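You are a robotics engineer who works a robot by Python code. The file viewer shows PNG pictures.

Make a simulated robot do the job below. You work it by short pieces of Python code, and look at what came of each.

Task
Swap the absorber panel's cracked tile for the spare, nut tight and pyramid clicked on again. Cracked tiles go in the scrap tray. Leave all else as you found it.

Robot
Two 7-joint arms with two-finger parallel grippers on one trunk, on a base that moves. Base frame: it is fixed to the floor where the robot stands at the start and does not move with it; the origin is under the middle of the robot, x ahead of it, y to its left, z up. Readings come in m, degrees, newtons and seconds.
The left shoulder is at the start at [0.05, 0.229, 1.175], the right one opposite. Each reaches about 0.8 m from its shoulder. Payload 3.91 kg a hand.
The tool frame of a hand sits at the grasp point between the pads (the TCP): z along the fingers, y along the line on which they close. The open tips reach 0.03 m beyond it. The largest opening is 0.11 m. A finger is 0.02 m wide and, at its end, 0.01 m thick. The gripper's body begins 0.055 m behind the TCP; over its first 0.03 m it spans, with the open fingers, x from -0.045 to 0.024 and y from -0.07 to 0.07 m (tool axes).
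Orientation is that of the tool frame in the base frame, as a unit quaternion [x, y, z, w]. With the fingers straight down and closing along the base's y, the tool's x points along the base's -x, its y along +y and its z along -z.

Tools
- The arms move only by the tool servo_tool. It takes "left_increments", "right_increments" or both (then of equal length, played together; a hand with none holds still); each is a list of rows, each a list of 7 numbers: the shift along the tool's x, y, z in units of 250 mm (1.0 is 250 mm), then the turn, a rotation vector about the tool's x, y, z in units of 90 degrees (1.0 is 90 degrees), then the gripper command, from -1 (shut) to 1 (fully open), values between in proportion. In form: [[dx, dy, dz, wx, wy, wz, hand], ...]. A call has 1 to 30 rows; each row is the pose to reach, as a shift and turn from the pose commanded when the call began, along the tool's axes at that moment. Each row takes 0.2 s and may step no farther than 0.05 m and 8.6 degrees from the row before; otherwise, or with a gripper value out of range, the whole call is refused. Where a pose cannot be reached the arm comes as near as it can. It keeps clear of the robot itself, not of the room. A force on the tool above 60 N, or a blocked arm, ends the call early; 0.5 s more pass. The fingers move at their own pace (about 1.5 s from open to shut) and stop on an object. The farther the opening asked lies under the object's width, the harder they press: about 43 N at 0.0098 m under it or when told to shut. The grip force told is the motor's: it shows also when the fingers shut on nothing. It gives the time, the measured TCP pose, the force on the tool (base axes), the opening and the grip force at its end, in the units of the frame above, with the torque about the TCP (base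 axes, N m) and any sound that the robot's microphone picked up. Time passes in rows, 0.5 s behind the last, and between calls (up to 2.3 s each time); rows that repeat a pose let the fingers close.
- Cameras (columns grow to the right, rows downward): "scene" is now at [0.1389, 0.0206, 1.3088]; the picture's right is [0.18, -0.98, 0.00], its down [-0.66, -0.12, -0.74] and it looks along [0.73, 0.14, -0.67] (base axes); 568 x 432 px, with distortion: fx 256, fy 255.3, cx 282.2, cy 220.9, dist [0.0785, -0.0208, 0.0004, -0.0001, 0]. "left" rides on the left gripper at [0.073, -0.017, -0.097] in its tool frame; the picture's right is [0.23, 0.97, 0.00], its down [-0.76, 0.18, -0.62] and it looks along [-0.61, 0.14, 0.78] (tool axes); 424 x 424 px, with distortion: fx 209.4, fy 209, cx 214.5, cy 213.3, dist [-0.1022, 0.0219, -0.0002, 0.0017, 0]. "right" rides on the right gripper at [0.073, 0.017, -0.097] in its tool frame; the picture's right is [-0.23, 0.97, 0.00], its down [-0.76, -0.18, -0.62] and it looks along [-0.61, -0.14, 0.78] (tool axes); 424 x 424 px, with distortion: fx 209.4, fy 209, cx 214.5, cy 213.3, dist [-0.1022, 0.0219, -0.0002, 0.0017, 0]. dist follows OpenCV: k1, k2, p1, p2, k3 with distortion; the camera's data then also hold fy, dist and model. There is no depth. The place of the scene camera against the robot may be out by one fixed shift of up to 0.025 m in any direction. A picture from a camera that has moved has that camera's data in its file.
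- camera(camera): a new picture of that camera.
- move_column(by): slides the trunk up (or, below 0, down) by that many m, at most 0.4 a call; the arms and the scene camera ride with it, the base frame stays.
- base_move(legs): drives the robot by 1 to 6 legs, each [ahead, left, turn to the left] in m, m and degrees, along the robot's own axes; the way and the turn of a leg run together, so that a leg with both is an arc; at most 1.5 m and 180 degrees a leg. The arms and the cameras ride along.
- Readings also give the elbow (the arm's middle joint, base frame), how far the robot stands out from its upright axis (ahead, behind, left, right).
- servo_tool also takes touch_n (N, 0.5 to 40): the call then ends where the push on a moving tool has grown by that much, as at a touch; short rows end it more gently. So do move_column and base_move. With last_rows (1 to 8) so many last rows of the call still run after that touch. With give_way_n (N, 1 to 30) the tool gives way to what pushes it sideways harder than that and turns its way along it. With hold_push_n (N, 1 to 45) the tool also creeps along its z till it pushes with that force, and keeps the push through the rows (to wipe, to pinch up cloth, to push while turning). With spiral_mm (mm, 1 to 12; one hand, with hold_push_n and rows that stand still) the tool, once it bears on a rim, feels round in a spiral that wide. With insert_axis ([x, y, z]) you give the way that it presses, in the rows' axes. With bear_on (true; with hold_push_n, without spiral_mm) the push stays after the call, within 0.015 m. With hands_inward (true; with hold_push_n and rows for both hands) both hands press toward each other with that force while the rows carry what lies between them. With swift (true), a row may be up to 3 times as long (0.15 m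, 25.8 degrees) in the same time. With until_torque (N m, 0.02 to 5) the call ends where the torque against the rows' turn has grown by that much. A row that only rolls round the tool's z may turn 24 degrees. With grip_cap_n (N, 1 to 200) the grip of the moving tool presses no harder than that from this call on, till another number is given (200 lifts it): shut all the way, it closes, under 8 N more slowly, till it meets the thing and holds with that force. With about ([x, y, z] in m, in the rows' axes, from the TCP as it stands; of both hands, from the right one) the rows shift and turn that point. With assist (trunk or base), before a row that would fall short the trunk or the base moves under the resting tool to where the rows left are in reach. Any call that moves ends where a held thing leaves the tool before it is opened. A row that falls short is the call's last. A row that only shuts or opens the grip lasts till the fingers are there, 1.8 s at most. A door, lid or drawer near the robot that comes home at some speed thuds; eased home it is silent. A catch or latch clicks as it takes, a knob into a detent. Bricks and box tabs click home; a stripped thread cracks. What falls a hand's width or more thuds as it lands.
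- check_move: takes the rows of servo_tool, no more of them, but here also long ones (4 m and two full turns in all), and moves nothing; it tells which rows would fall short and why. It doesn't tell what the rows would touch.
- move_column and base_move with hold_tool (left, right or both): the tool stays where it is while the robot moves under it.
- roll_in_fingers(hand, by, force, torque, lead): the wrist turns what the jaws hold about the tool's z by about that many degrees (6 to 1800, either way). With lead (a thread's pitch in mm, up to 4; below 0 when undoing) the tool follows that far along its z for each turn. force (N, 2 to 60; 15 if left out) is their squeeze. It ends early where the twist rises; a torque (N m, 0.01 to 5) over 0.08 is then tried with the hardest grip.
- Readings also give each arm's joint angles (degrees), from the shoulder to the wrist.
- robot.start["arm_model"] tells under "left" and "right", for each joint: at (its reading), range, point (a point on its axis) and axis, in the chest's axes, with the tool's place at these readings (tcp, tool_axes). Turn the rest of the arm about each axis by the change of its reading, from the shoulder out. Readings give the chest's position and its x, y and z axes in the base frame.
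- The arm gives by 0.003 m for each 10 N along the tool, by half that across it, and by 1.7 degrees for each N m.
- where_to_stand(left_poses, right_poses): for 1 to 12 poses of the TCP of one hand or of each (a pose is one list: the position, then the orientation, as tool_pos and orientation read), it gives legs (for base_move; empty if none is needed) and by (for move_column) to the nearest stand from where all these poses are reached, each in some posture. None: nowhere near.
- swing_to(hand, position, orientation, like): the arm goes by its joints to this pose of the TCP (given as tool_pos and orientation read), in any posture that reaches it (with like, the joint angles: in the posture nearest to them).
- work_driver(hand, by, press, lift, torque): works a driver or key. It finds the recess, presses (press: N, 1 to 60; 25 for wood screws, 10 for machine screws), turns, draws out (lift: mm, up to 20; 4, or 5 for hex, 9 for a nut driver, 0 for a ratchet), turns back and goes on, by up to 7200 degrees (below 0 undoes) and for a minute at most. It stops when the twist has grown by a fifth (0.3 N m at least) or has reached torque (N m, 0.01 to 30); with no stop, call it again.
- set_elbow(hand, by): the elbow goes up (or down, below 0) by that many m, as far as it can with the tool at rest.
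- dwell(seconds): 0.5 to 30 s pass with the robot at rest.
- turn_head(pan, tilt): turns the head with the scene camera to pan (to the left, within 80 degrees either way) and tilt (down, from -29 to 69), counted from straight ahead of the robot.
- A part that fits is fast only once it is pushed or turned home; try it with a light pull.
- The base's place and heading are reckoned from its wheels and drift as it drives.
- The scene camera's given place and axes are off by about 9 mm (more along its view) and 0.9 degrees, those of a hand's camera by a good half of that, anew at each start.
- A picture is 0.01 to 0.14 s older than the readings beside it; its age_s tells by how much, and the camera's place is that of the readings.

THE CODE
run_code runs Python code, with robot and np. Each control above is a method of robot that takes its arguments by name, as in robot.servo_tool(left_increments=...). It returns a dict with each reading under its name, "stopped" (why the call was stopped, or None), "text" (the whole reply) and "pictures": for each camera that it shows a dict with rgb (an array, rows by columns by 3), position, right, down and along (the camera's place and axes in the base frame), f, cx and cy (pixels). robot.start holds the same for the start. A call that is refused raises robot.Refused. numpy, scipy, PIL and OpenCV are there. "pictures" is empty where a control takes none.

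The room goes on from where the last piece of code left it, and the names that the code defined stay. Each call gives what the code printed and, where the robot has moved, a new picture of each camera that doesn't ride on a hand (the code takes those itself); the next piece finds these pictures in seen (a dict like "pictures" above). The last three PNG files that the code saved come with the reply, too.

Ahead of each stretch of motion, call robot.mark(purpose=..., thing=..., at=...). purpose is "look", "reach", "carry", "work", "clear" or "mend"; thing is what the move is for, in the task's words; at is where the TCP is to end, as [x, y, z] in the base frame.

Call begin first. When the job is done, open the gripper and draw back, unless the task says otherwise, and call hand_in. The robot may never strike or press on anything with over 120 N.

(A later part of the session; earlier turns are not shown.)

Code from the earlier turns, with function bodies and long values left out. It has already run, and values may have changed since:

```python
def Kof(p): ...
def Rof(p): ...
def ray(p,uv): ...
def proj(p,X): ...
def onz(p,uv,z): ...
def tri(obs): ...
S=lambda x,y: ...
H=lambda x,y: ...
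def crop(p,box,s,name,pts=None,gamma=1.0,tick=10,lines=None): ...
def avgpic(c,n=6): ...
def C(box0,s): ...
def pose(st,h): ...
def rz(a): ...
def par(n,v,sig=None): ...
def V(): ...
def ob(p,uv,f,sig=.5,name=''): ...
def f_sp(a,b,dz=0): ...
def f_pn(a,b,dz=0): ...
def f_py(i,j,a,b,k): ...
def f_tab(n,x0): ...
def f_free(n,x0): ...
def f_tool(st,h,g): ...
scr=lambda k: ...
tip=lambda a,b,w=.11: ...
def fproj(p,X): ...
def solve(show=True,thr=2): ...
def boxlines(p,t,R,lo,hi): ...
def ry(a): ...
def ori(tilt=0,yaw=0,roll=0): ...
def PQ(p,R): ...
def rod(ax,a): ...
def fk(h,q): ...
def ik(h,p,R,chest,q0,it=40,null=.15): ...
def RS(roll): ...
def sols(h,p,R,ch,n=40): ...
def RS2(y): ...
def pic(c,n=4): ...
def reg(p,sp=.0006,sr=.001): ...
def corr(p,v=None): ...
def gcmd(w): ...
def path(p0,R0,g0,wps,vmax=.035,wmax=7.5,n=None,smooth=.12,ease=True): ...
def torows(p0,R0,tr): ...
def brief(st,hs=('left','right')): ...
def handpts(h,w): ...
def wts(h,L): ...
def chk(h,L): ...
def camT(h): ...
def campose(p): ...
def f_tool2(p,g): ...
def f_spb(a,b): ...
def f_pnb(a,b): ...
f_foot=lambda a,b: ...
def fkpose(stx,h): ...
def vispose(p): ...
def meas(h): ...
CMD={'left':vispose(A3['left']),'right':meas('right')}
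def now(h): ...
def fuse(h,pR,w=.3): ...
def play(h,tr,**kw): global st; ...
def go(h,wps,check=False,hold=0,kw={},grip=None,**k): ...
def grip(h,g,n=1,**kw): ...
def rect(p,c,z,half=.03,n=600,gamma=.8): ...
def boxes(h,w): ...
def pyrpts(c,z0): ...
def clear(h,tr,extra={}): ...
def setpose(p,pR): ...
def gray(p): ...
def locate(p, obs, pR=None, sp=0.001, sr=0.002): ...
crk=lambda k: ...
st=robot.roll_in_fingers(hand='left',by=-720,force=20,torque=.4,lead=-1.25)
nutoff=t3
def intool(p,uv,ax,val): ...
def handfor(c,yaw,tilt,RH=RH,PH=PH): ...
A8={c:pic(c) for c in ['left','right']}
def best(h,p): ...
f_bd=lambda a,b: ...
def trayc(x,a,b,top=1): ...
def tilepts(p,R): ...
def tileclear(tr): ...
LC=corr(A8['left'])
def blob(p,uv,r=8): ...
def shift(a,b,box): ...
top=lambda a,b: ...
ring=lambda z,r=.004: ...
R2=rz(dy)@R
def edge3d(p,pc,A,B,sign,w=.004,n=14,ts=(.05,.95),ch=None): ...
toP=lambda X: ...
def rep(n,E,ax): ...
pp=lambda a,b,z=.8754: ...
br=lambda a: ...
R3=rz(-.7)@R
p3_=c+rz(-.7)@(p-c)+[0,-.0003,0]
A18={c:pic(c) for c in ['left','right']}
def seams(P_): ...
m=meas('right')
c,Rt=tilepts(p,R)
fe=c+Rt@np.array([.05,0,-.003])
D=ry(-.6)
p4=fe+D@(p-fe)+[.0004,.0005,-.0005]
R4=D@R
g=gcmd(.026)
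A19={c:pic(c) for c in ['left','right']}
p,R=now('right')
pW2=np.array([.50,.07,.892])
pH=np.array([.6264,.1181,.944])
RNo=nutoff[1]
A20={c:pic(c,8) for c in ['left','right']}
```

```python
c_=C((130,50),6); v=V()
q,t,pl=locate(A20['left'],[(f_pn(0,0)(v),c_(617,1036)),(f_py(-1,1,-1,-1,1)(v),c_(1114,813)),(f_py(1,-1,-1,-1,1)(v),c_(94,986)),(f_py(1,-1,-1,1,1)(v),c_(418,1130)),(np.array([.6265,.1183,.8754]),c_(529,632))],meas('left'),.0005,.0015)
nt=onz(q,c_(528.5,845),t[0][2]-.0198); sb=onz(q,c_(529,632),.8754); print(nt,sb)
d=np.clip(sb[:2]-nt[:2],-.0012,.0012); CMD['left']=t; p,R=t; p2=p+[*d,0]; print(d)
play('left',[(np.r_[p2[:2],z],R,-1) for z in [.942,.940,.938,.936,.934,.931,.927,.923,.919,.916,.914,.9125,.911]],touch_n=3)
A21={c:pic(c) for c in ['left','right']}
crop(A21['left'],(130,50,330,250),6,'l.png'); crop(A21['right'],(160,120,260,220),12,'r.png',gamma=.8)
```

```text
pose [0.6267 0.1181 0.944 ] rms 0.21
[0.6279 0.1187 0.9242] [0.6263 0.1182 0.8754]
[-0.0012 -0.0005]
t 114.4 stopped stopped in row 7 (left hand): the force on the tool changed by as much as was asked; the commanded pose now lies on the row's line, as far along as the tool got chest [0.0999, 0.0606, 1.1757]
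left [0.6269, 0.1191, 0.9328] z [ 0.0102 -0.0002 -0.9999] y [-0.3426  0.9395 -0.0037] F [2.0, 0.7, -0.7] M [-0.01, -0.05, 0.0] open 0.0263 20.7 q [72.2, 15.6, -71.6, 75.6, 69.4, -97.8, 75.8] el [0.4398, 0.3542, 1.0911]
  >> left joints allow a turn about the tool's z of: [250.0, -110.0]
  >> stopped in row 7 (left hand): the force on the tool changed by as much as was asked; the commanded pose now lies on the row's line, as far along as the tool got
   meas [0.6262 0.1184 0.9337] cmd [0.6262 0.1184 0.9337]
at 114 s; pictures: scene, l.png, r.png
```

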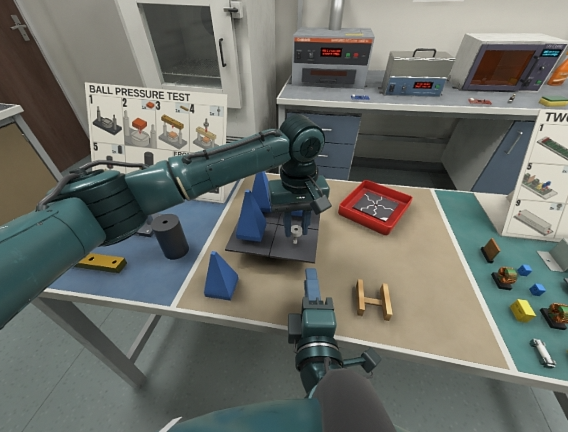

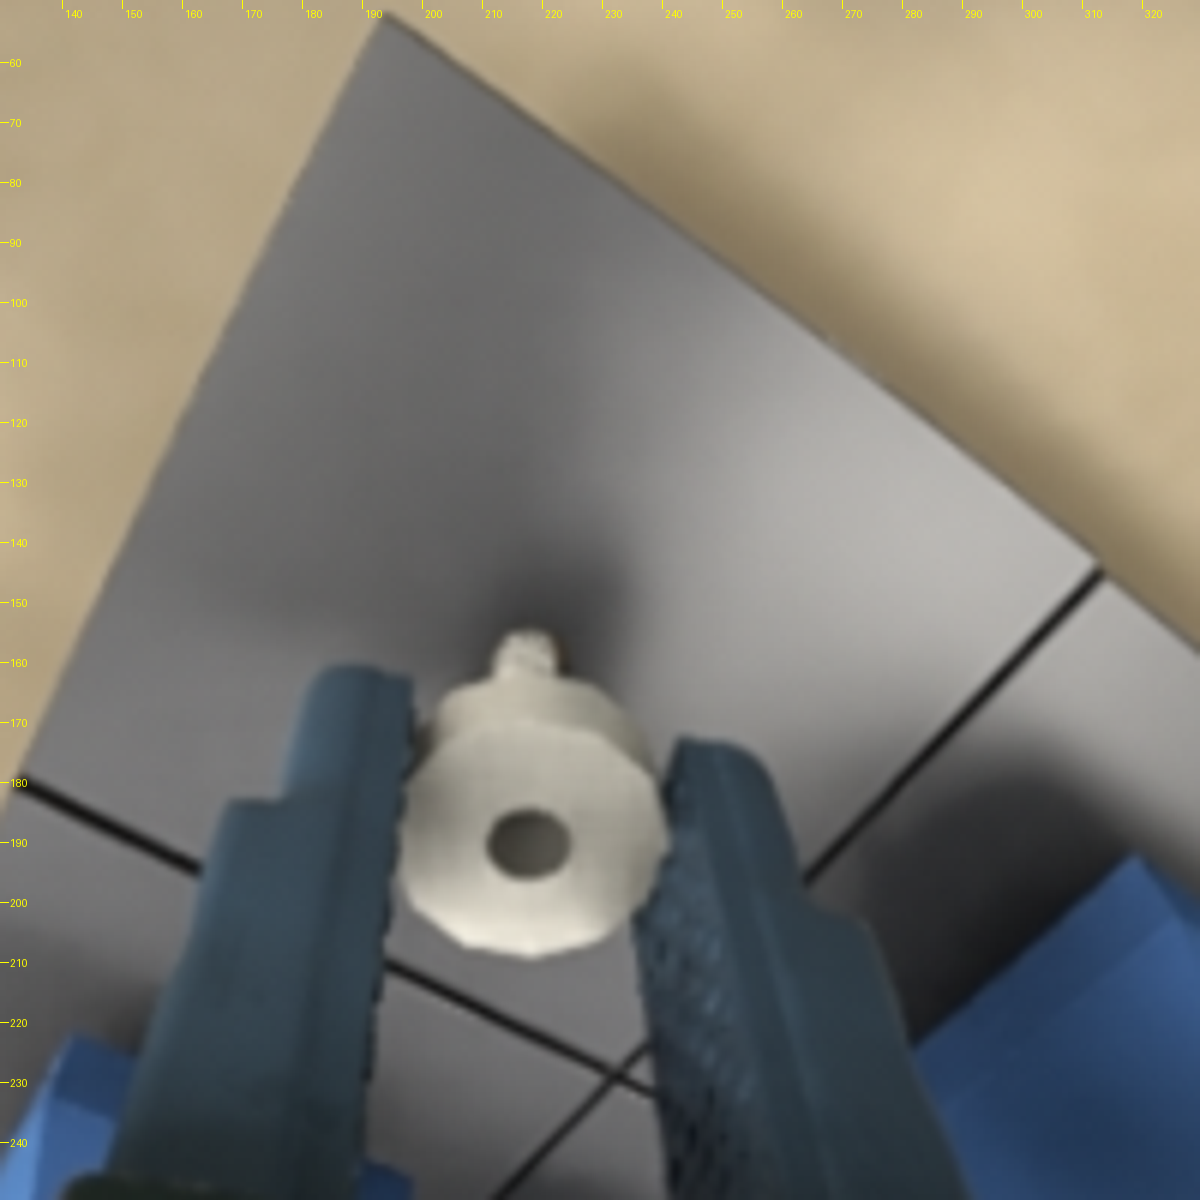

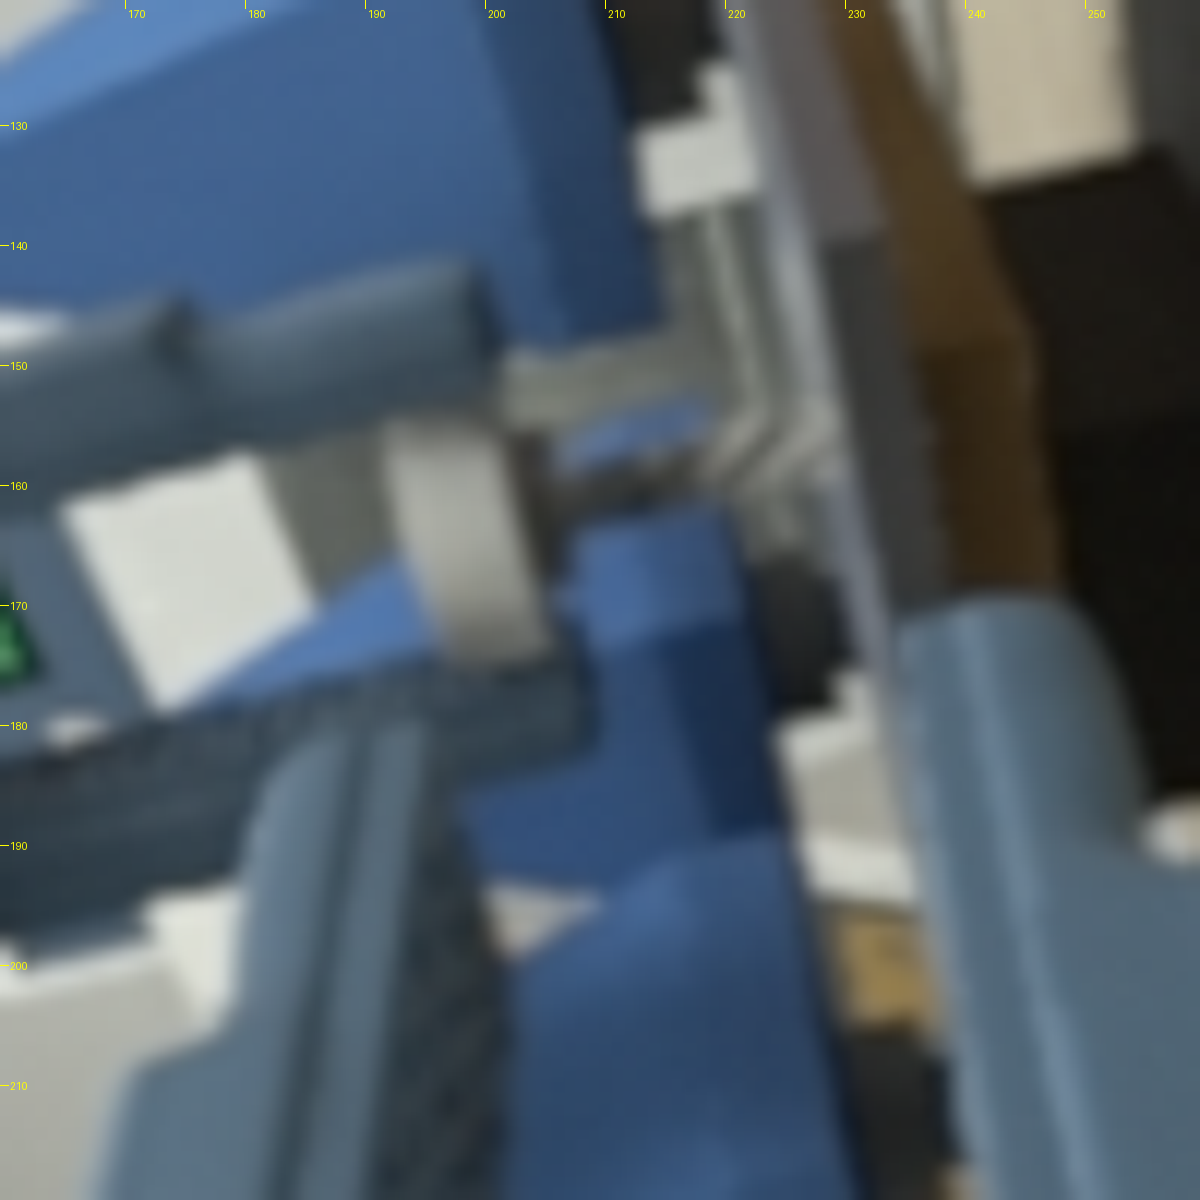

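```python
CMD['left']=(now('left')[0],R); p,R=now('left'); p2=p+[.0006,.0002,0]
play('left',[(np.r_[p2[:2],z],R,-1) for z in [.9327,.931,.929,.926,.922,.918,.915,.913,.9115,.910,.9085]],touch_n=4.5)
A21={c:pic(c) for c in ['left','right']}
crop(A21['left'],(130,50,330,250),6,'l.png'); crop(A21['right'],(160,120,260,220),12,'r.png',gamma=.8)
```

```text
t 116.8 stopped None chest [0.0998, 0.0607, 1.1758]
left [0.6264, 0.1196, 0.9123] z [ 0.0102 -0.0002 -0.9999] y [-0.3444  0.9388 -0.0037] F [2.8, 1.9, 2.4] M [0.02, 0.03, -0.02] open 0.0263 21.2 q [70.1, 15.4, -72.4, 74.4, 67.8, -95.5, 75.1] el [0.4414, 0.3542, 1.0781]
  >> left joints allow a turn about the tool's z of: [250.0, -100.0]
   meas [0.6268 0.1187 0.9121] cmd [0.6268 0.1186 0.9085]
at 117 s; pictures: scene, l.png, r.png
```

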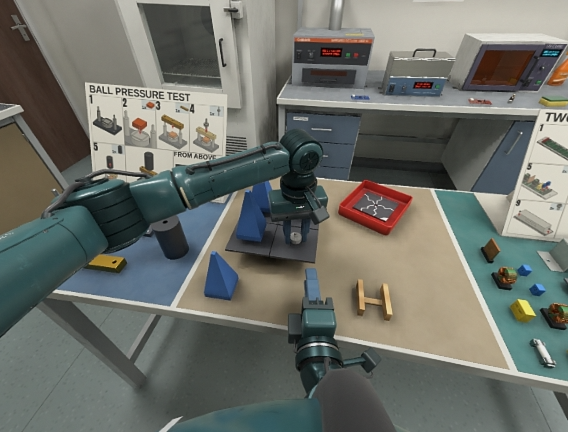

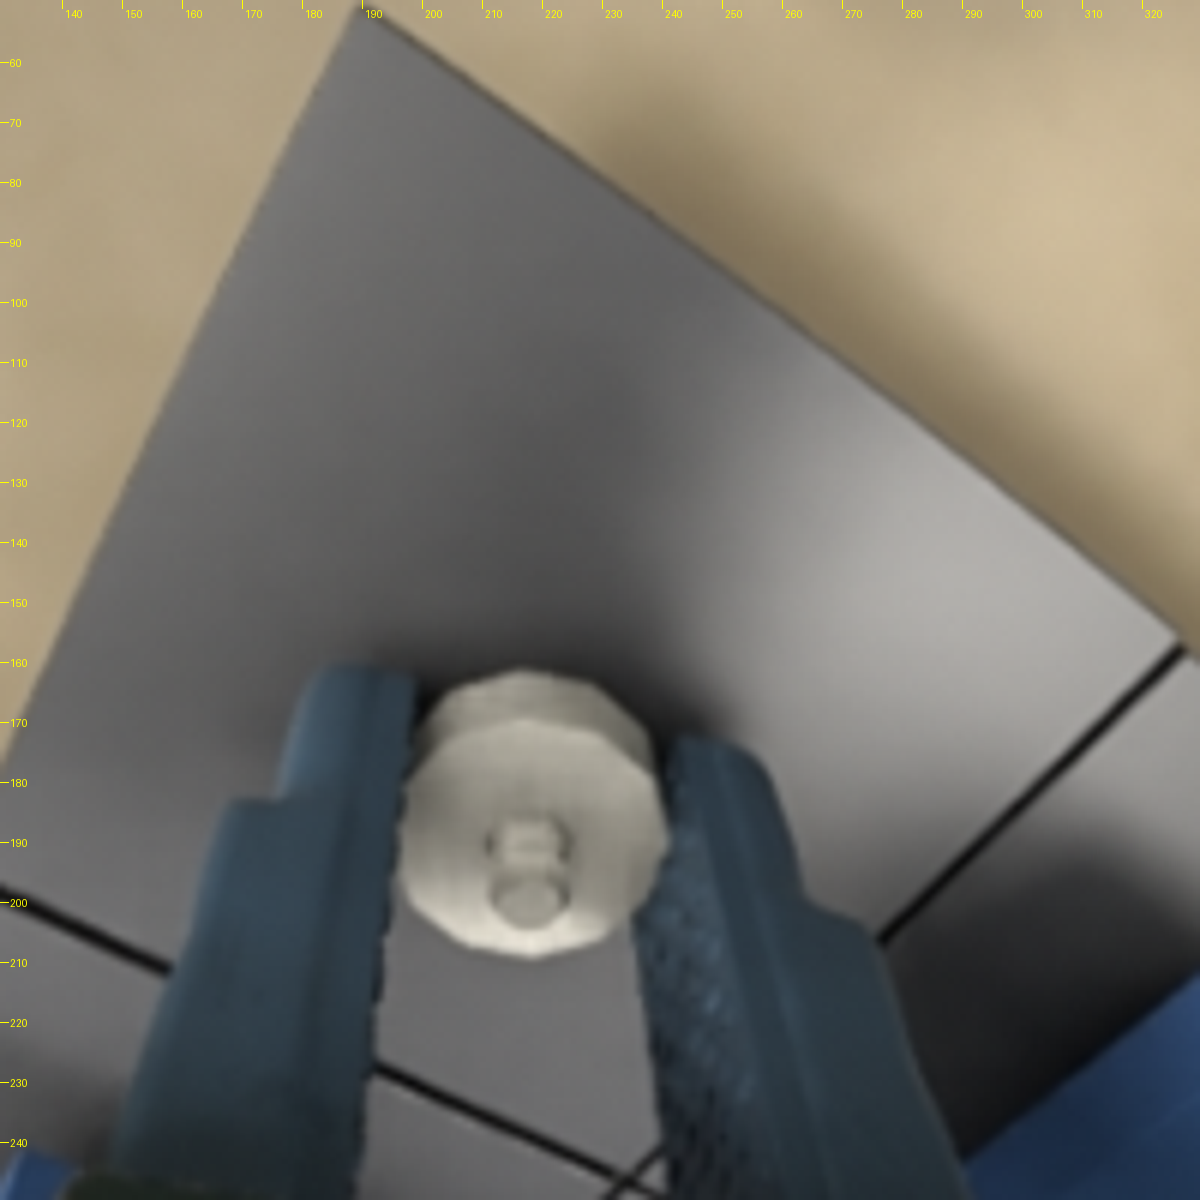

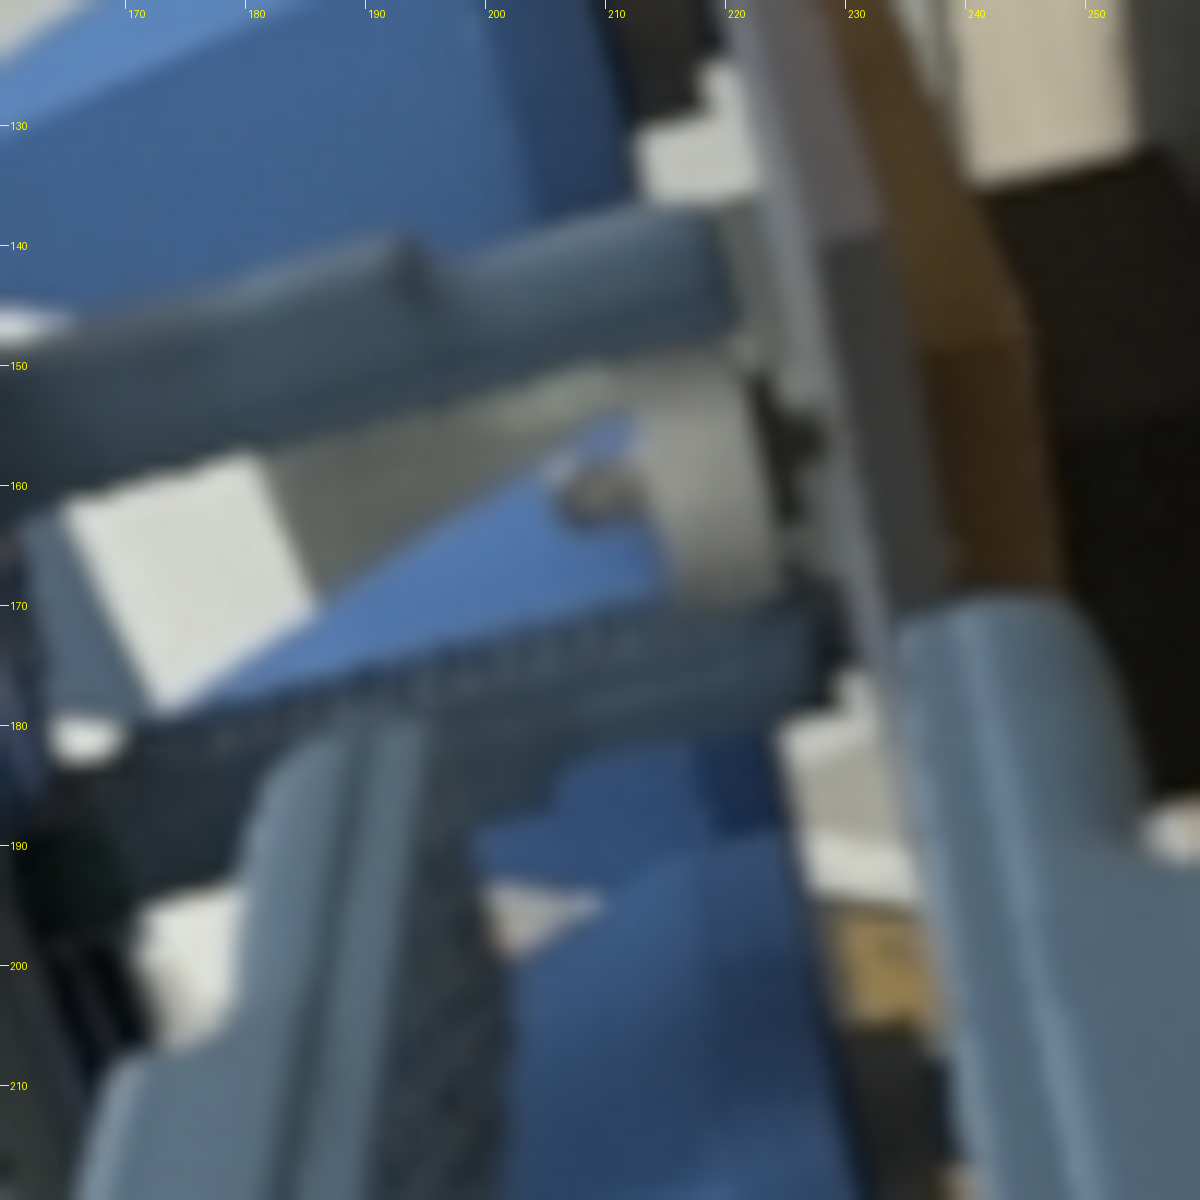

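```python
robot.mark(purpose='work',thing='nut',at=[.6266,.1184,.909])
def yawof(R): return np.degrees(np.arctan2(-R[0,1],R[1,1]))
def prof(total,step=23):
    n=int(np.ceil((abs(total)+step)/step)); w=np.ones(n); w[[0,-1]]=.5; return np.cumsum(w)/w.sum()*total
TURN=[0]
def fwd(deg,tq=.15,step=23):
    p,R=now('left'); y0=yawof(meas('left')[1])
    play('left',[(p,R@rz(a),-1) for a in prof(deg,step)],until_torque=tq,grip_cap_n=14)
    TURN[0]+=y0-yawof(meas('left')[1]); print('   turned',TURN[0],'yaw',yawof(meas('left')[1]))
def back(deg,target):
    p,R=now('left'); g=gcmd(.036); y=yawof(R)+deg
    play('left',[(p,R,g)]+[(p,R@rz(-a),g) for a in prof(deg)]+[(np.array(target),ori(0,y),g),(np.array(target),ori(0,y),-1)],grip_cap_n=14)
fwd(70)
B1={c:pic(c) for c in ['left','right']}
crop(B1['left'],(130,50,330,250),5,'l.png'); crop(B1['right'],(160,120,260,220),10,'r.png',gamma=.8)
```

```text
t 118.2 stopped None chest [0.0998, 0.0606, 1.1758]
left [0.6264, 0.1195, 0.912] z [ 0.0091 -0.0042 -0.9999] y [0.7638 0.6455 0.0042] F [2.6, 2.3, 2.3] M [0.04, 0.04, 0.05] open 0.0264 13.4 q [73.5, 16.3, -77.9, 74.3, 72.6, -92.2, 6.2] el [0.4437, 0.3559, 1.091]
  >> left joints allow a turn about the tool's z of: [180.0, -170.0]
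   meas [0.6263 0.1188 0.9115] cmd [0.6268 0.1186 0.9085]
   turned 69.97271765218952 yaw -49.78116390573632
at 118 s; pictures: scene, l.png, r.png
```

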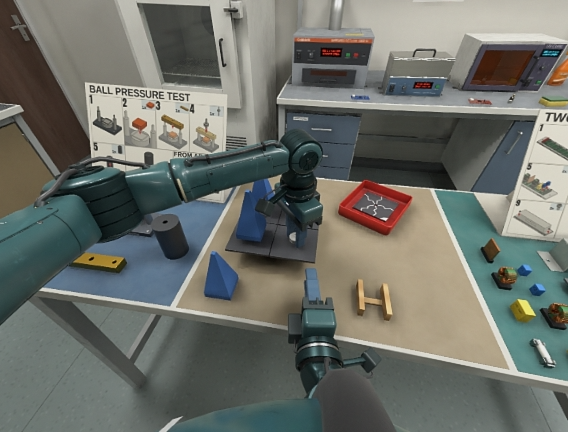

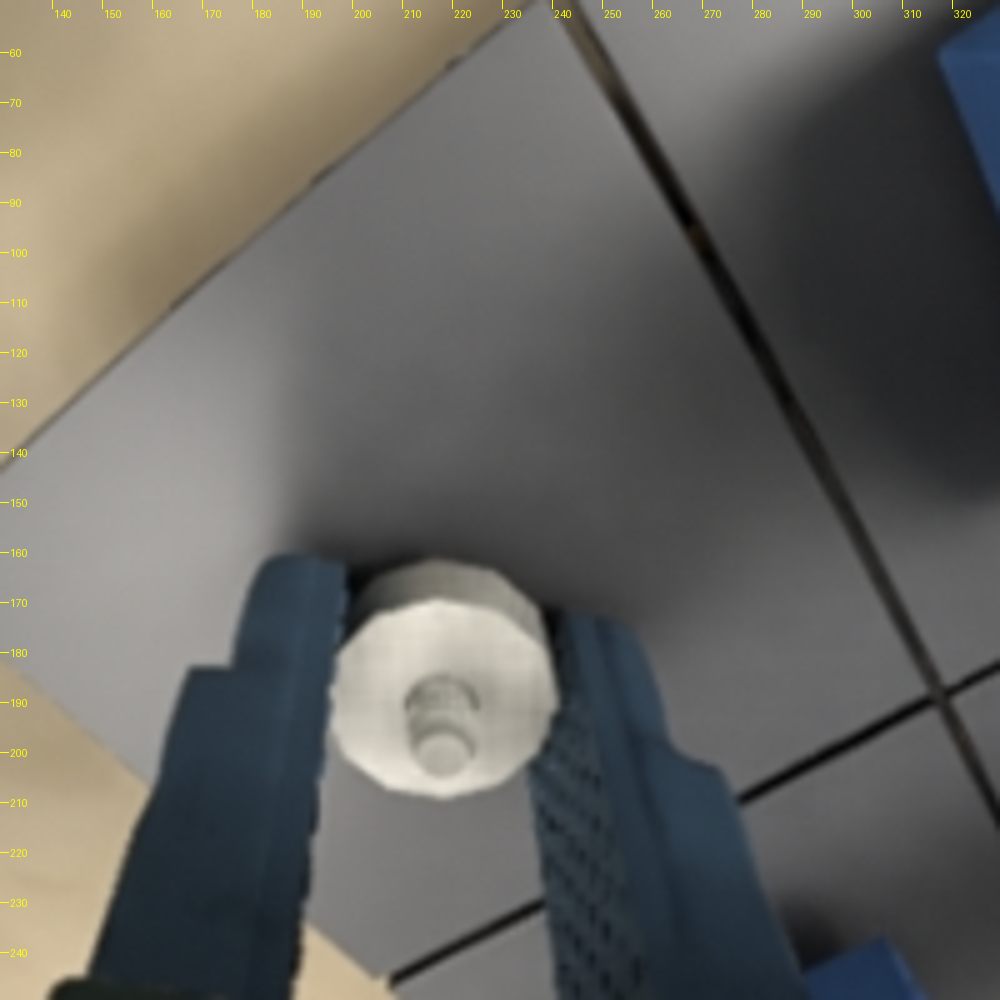

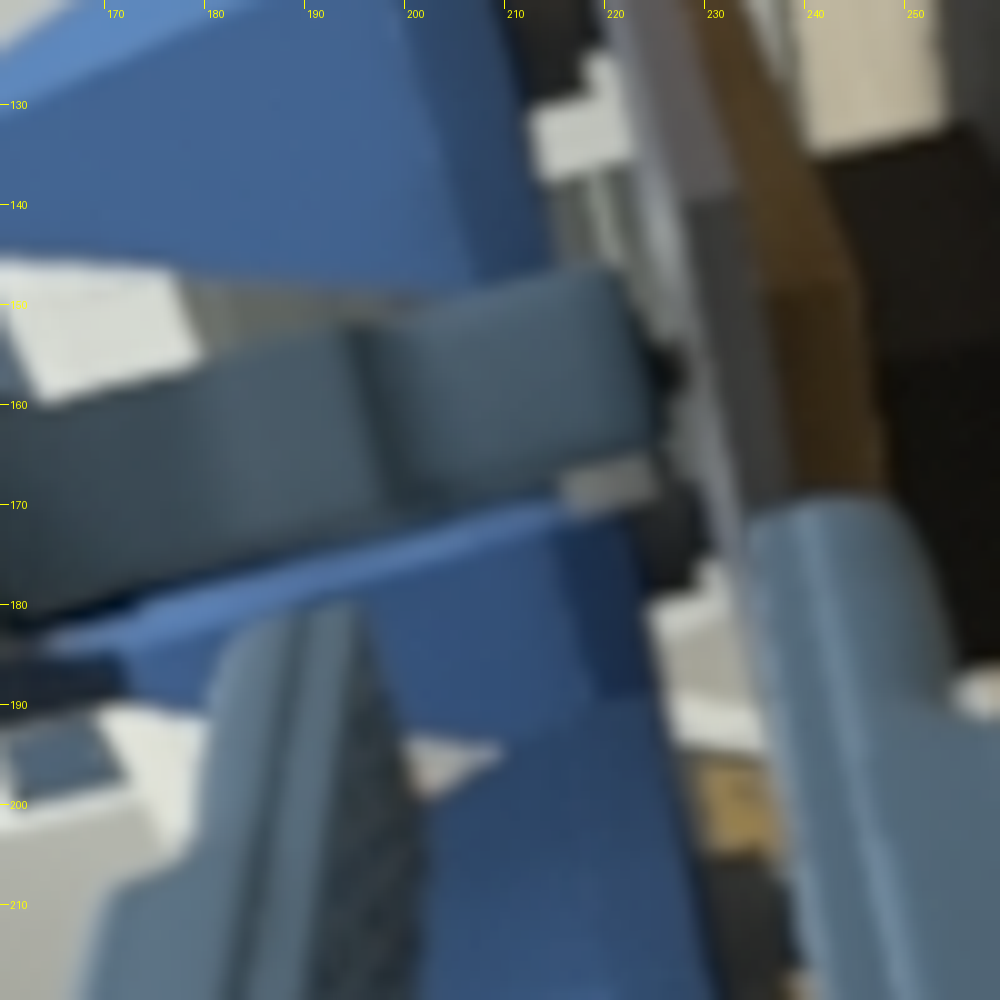

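```python
CMD['left']=(np.array([.6259,.1183,.9100]),now('left')[1])
for k in range(2):
    back(150,[.6266,.1186,.9100])
    if st['stopped'] or np.linalg.norm(st['left_force'])>8 or st['left_opening']>.029: break
    fwd(150)
    if st['stopped']: break
B2={c:pic(c) for c in ['left','right']}
crop(B2['left'],(130,50,330,250),5,'l.png'); crop(B2['right'],(160,120,260,220),10,'r.png',gamma=.8)
```

```text
t 122.1 stopped None chest [0.0996, 0.059, 1.176]
left [0.6269, 0.1182, 0.9098] z [ 0.0046 -0.0038 -1.    ] y [-0.9839 -0.1788 -0.0038] F [-0.1, -0.4, -1.1] M [0.02, 0.01, -0.01] open 0.0265 11.5 q [64.1, 12.8, -62.5, 73.7, 59.3, -101.2, 151.9] el [0.4267, 0.3388, 1.0511]
  >> left joints allow a turn about the tool's z of: [330.0, -30.0]
   meas [0.6271 0.1182 0.9099] cmd [0.6268 0.1185 0.91  ]
t 124.1 stopped None chest [0.0996, 0.059, 1.1757]
left [0.6269, 0.1183, 0.9093] z [-0.0018  0.0008 -1.    ] y [ 0.7678  0.6407 -0.0008] F [0.3, 0.5, 0.1] M [0.03, 0.02, 0.06] open 0.0264 11.9 q [72.8, 15.8, -76.9, 73.5, 71.9, -93.0, 5.3] el [0.4414, 0.3545, 1.0887]
  >> left joints allow a turn about the tool's z of: [180.0, -170.0]
   meas [0.6268 0.1183 0.9098] cmd [0.6268 0.1184 0.9099]
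   turned 220.36343391095812 yaw -50.09526827595064
t 127.6 stopped None chest [0.0996, 0.059, 1.1757]
left [0.627, 0.1185, 0.9097] z [-0.0031  0.0026 -1.    ] y [-0.9841 -0.1776  0.0026] F [0.2, -0.8, 0.9] M [0.01, 0.0, 0.06] open 0.0265 11.8 q [64.3, 12.6, -62.7, 73.3, 59.4, -101.5, 151.7] el [0.4338, 0.3377, 1.0498]
  >> left joints allow a turn about the tool's z of: [330.0, -20.0]
   meas [0.6269 0.1179 0.9094] cmd [0.6267 0.1184 0.9098]
t 130.1 stopped None chest [0.0999, 0.059, 1.1755]
left [0.6277, 0.1189, 0.9082] z [-0.001   0.0027 -1.    ] y [0.7638 0.6455 0.001 ] F [-0.6, -0.3, -1.3] M [-0.03, -0.06, -0.05] open 0.0264 11.2 q [72.7, 15.7, -76.7, 73.5, 71.6, -93.1, 5.6] el [0.4396, 0.3526, 1.0887]
  >> left joints allow a turn about the tool's z of: [180.0, -170.0]
   meas [0.6273 0.1183 0.9086] cmd [0.6269 0.1184 0.9094]
   turned 370.37244600865074 yaw -49.82808114598001
at 130 s; pictures: scene, l.png, r.png
```

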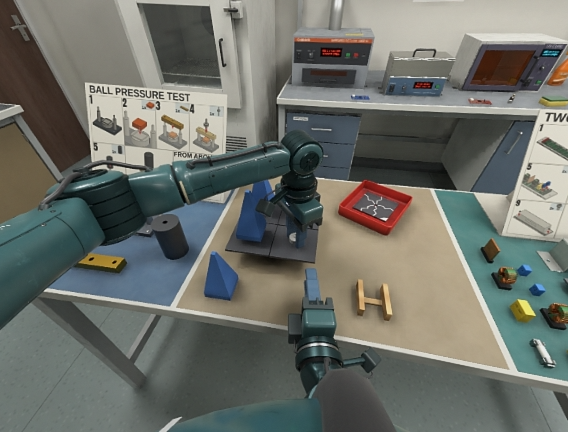

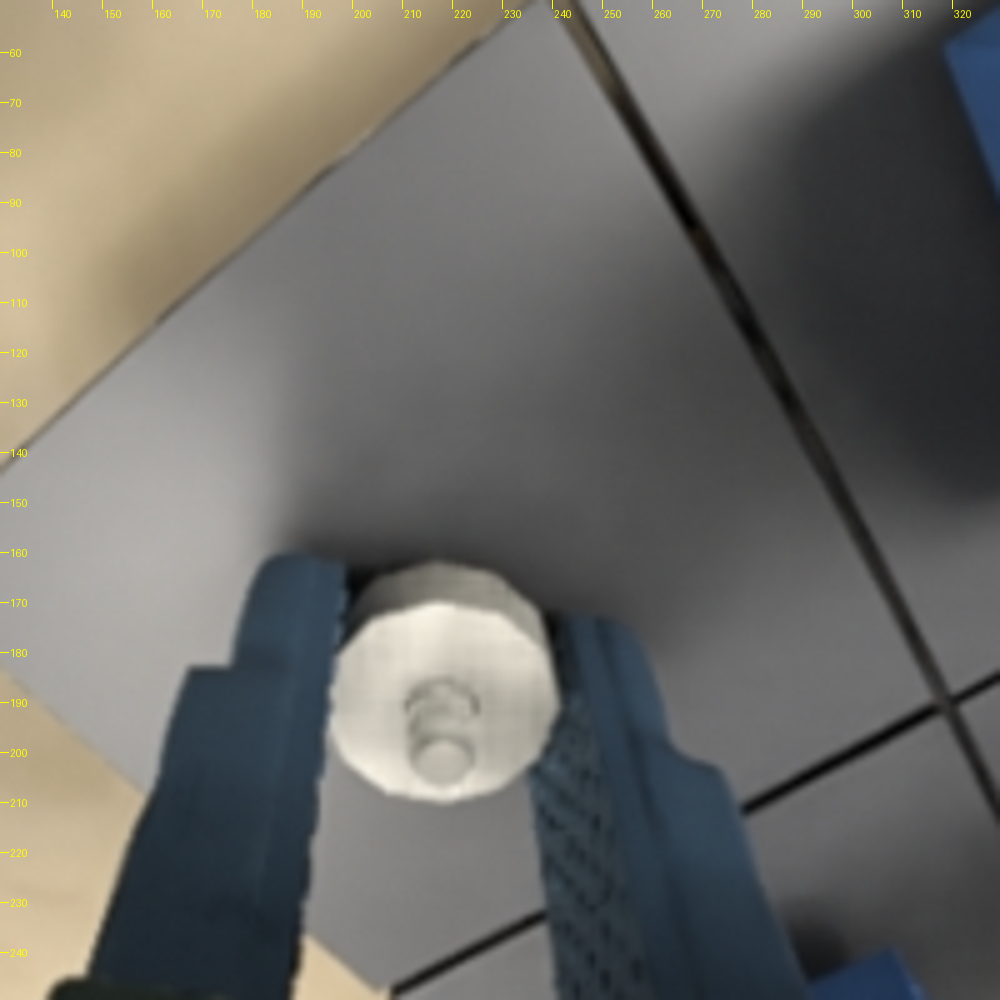

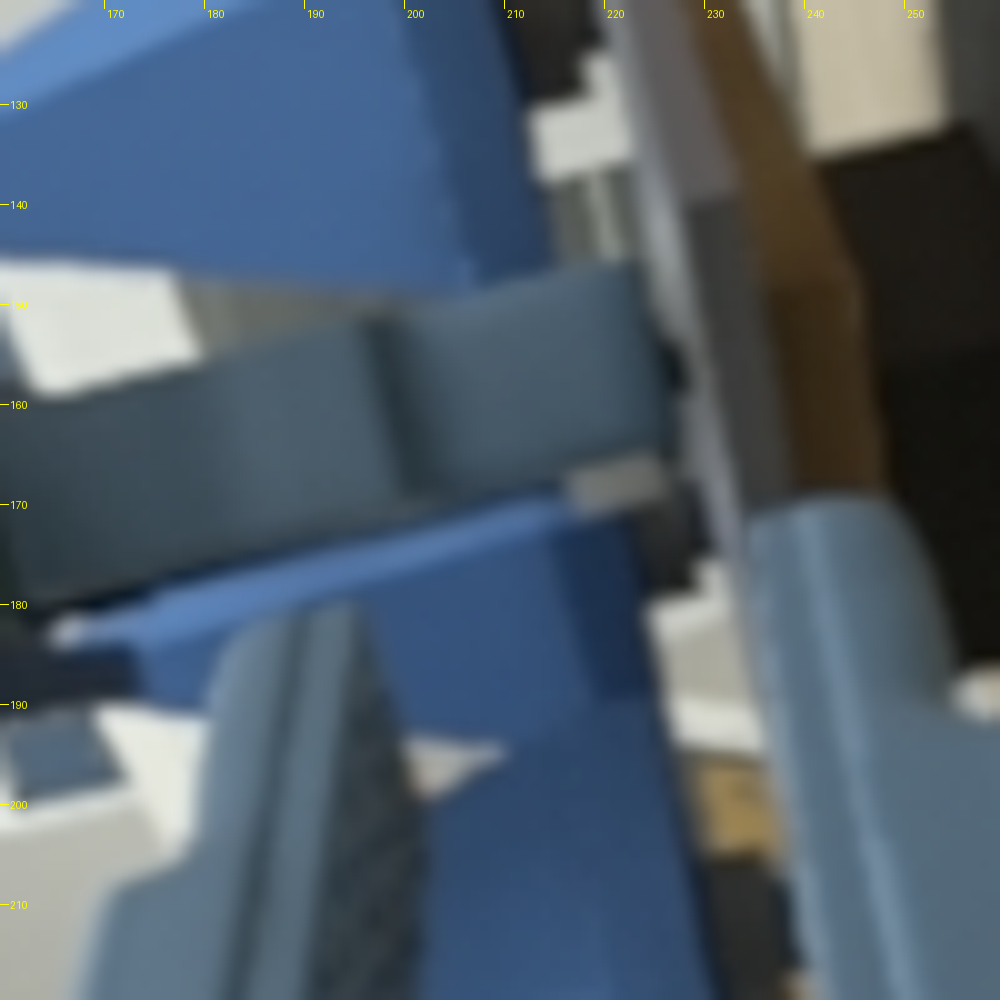

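```python
for k in range(5):
    back(150,[.6268,.1184,.9093])
    if st['stopped'] or np.linalg.norm(st['left_force'])>8 or st['left_opening']>.029: break
    fwd(150,tq=.13,step=23 if k<3 else 12)
    if st['stopped']: break
B3={c:pic(c) for c in ['left','right']}
crop(B3['left'],(130,50,330,250),5,'l.png'); crop(B3['right'],(160,120,260,220),10,'r.png',gamma=.8)
```

```text
t 134.1 stopped None chest [0.0988, 0.0603, 1.1753]
left [0.628, 0.1186, 0.9105] z [ 0. -0. -1.] y [-0.9834 -0.1816  0.    ] F [-0.1, 0.3, 2.2] M [0.01, 0.04, 0.05] open 0.0264 11.1 q [64.2, 12.8, -62.4, 73.8, 59.3, -101.5, 151.9] el [0.4293, 0.3418, 1.0496]
  >> left joints allow a turn about the tool's z of: [330.0, -20.0]
   meas [0.6271 0.1186 0.9102] cmd [0.6268 0.1184 0.9093]
t 136.1 stopped None chest [0.0988, 0.0603, 1.1757]
left [0.6275, 0.1175, 0.91] z [ 0.0018 -0.0008 -1.    ] y [0.7678 0.6407 0.0008] F [0.7, -0.6, 0.0] M [0.0, 0.07, 0.05] open 0.0264 11.7 q [73.0, 15.9, -77.3, 73.5, 72.2, -92.7, 5.4] el [0.4402, 0.3562, 1.0909]
  >> left joints allow a turn about the tool's z of: [180.0, -170.0]
   meas [0.6265 0.1179 0.9096] cmd [0.6267 0.1182 0.9094]
   turned 520.8455615946873 yaw -50.10124554673146
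t 139.6 stopped None chest [0.0989, 0.0603, 1.1758]
left [0.6273, 0.1179, 0.9096] z [-0.0026 -0.0031 -1.    ] y [-0.9844 -0.176   0.0031] F [-0.1, -0.6, -0.3] M [-0.02, -0.01, 0.01] open 0.0265 11.3 q [64.5, 12.9, -63.0, 73.5, 59.9, -101.0, 151.8] el [0.4308, 0.3427, 1.0501]
  >> left joints allow a turn about the tool's z of: [330.0, -20.0]
   meas [0.627  0.1189 0.91  ] cmd [0.6269 0.1186 0.9095]
t 142.1 stopped None chest [0.0992, 0.0603, 1.175]
left [0.627, 0.1185, 0.9102] z [ 0.0008  0.0018 -1.    ] y [0.7638 0.6455 0.0018] F [0.3, -1.2, -1.5] M [-0.01, -0.07, -0.03] open 0.0264 10.6 q [73.5, 15.9, -78.0, 73.6, 72.6, -92.5, 6.0] el [0.4424, 0.3549, 1.0925]
  >> left joints allow a turn about the tool's z of: [180.0, -170.0]
   meas [0.6271 0.1184 0.9094] cmd [0.6269 0.1186 0.9095]
   turned 670.7010403763898 yaw -49.736019063510504
t 146.2 stopped None chest [0.0988, 0.0603, 1.1754]
left [0.6263, 0.1189, 0.9104] z [-0.0003  0.0028 -1.    ] y [-0.9841 -0.1776 -0.0003] F [0.2, -0.9, 3.2] M [0.05, 0.09, 0.02] open 0.0264 11.9 q [65.0, 13.1, -63.7, 73.7, 60.4, -100.8, 152.3] el [0.4305, 0.342, 1.0555]
  >> left joints allow a turn about the tool's z of: [330.0, -20.0]
   meas [0.6266 0.119  0.9107] cmd [0.6268 0.1184 0.9093]
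t 148.2 stopped None chest [0.0994, 0.0599, 1.1756]
left [0.6264, 0.1188, 0.9099] z [ 0.  0. -1.] y [0.7649 0.6441 0.    ] F [0.8, -0.2, 2.1] M [-0.15, -0.01, 0.06] open 0.0264 12.0 q [73.7, 16.0, -78.1, 73.6, 72.9, -92.4, 5.7] el [0.4432, 0.3544, 1.0928]
  >> left joints allow a turn about the tool's z of: [180.0, -170.0]
   meas [0.6267 0.1182 0.9104] cmd [0.6268 0.1184 0.9093]
   turned 820.8254764695607 yaw -49.93251173837083
t 151.8 stopped None chest [0.0998, 0.06, 1.1767]
left [0.6276, 0.1192, 0.9095] z [ 0.0031 -0.0026 -1.    ] y [-0.9846 -0.1748 -0.0026] F [0.8, -0.2, 0.3] M [0.01, 0.04, -0.01] open 0.0264 12.0 q [64.5, 13.1, -63.3, 74.0, 59.8, -100.8, 152.1] el [0.4308, 0.3429, 1.0499]
  >> left_mean force: [-0.01, -0.19, 0.05]
  >> right_mean force: [0.14, -0.13, -0.11]
  >> left joints allow a turn about the tool's z of: [330.0, -20.0]
   meas [0.6272 0.1188 0.9099] cmd [0.6269 0.1185 0.9095]
t 155.4 stopped None chest [0.099, 0.0591, 1.1742]
left [0.6263, 0.1194, 0.9079] z [ 0.0036 -0.0017 -1.    ] y [0.7649 0.6441 0.0017] F [0.0, -0.7, 0.2] M [0.02, -0.02, -0.03] open 0.0264 12.1 q [73.5, 16.2, -78.0, 74.0, 72.6, -92.2, 5.9] el [0.4419, 0.354, 1.0927]
  >> left joints allow a turn about the tool's z of: [180.0, -170.0]
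   meas [0.6266 0.1186 0.9086] cmd [0.6268 0.1186 0.9092]
   turned 970.7856392395673 yaw -49.86914079562035
t 159.4 stopped None chest [0.1001, 0.0589, 1.1762]
left [0.6267, 0.1189, 0.9094] z [ 0.0003 -0.0028 -1.    ] y [-0.9841 -0.1776  0.0003] F [0.2, -0.2, 1.7] M [0.0, 0.09, 0.0] open 0.0264 11.7 q [65.0, 13.2, -63.8, 73.8, 60.6, -100.7, 152.3] el [0.432, 0.3411, 1.0513]
  >> left joints allow a turn about the tool's z of: [330.0, -20.0]
   meas [0.6265 0.1182 0.9104] cmd [0.6268 0.1184 0.9093]
t 162.3 stopped stopped in row 12 (left hand): the torque grew by the amount asked; the commanded pose is now the measured one chest [0.1002, 0.0589, 1.1765]
left [0.6269, 0.1186, 0.9089] z [ 0.004  -0.0006 -1.    ] y [0.3081 0.9514 0.0006] F [0.8, 0.0, 0.3] M [0.03, 0.01, -0.02] open 0.0264 11.3 q [71.6, 15.7, -74.9, 73.9, 70.1, -94.0, 37.0] el [0.4416, 0.3536, 1.0875]
  >> left joints allow a turn about the tool's z of: [210.0, -140.0]
  >> stopped in row 12 (left hand): the torque grew by the amount asked; the commanded pose is now the measured one
   meas [0.6266 0.1179 0.9097] cmd [0.6266 0.1179 0.9097]
   turned 1089.0948973615034 yaw -18.109312133280085
at 162 s; pictures: scene, l.png, r.png
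```

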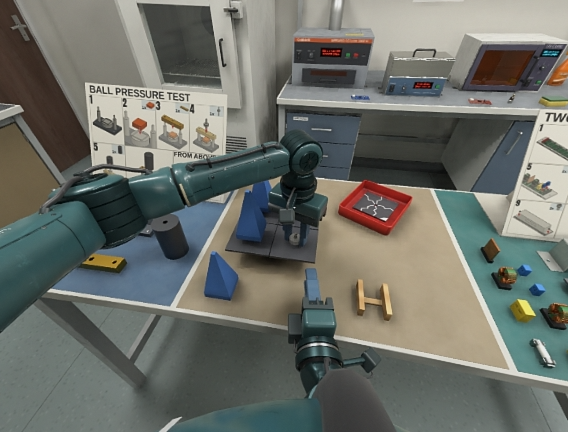

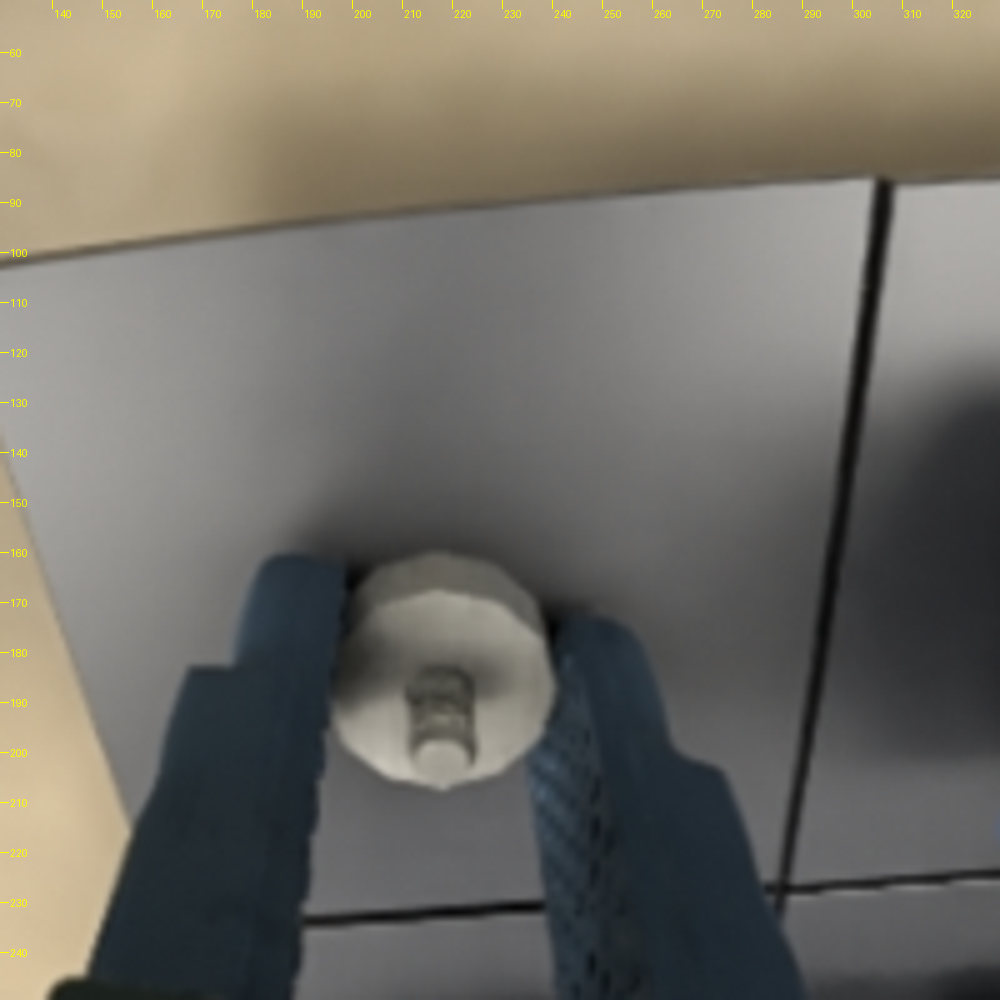

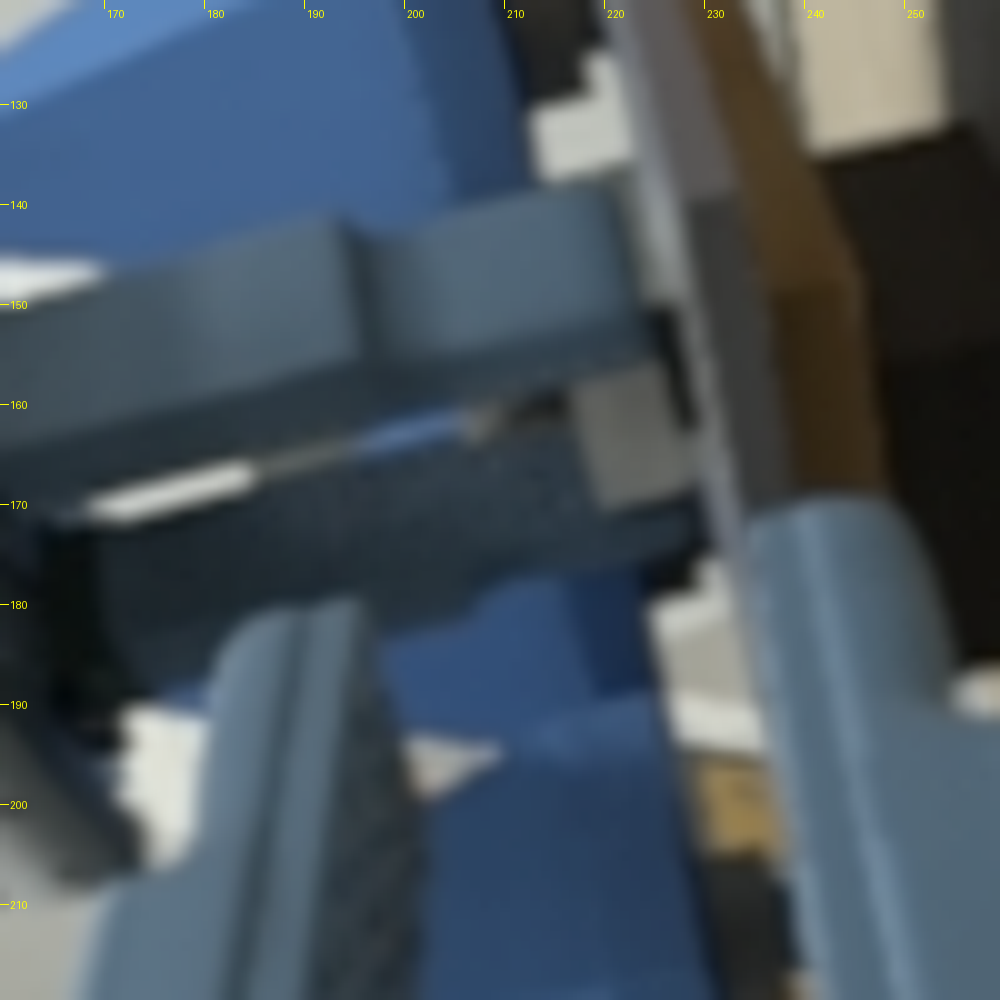

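```python
p,R=now('left'); y0=yawof(R)
play('left',[(p,R@rz(a),-1) for a in [.5,1.2,2,3,4,5,6,7,8,9,10]],until_torque=.27,grip_cap_n=28)
print('turned',y0-yawof(meas('left')[1]))
B4={c:pic(c) for c in ['left','right']}
crop(B4['left'],(80,50,380,270),5,'l.png'); crop(B4['right'],(160,120,260,220),10,'r.png',gamma=.8)
```

```text
t 167.4 stopped stopped in row 11 (left hand): the torque grew by the amount asked; the commanded pose is now the measured one chest [0.1002, 0.0589, 1.1765]
left [0.6269, 0.1186, 0.9089] z [ 0.0029 -0.0048 -1.    ] y [ 0.4568  0.8895 -0.0029] F [-0.4, 0.9, 0.9] M [0.06, -0.02, -0.22] open 0.0265 24.4 q [71.9, 15.7, -75.3, 73.8, 70.6, -93.8, 28.0] el [0.4423, 0.3546, 1.082]
  >> left joints allow a turn about the tool's z of: [200.0, -150.0]
  >> stopped in row 11 (left hand): the torque grew by the amount asked; the commanded pose is now the measured one
   meas [0.6269 0.1184 0.9099] cmd [0.6269 0.1184 0.9099]
turned 9.06526591856466
at 167 s; pictures: scene, l.png, r.png
```

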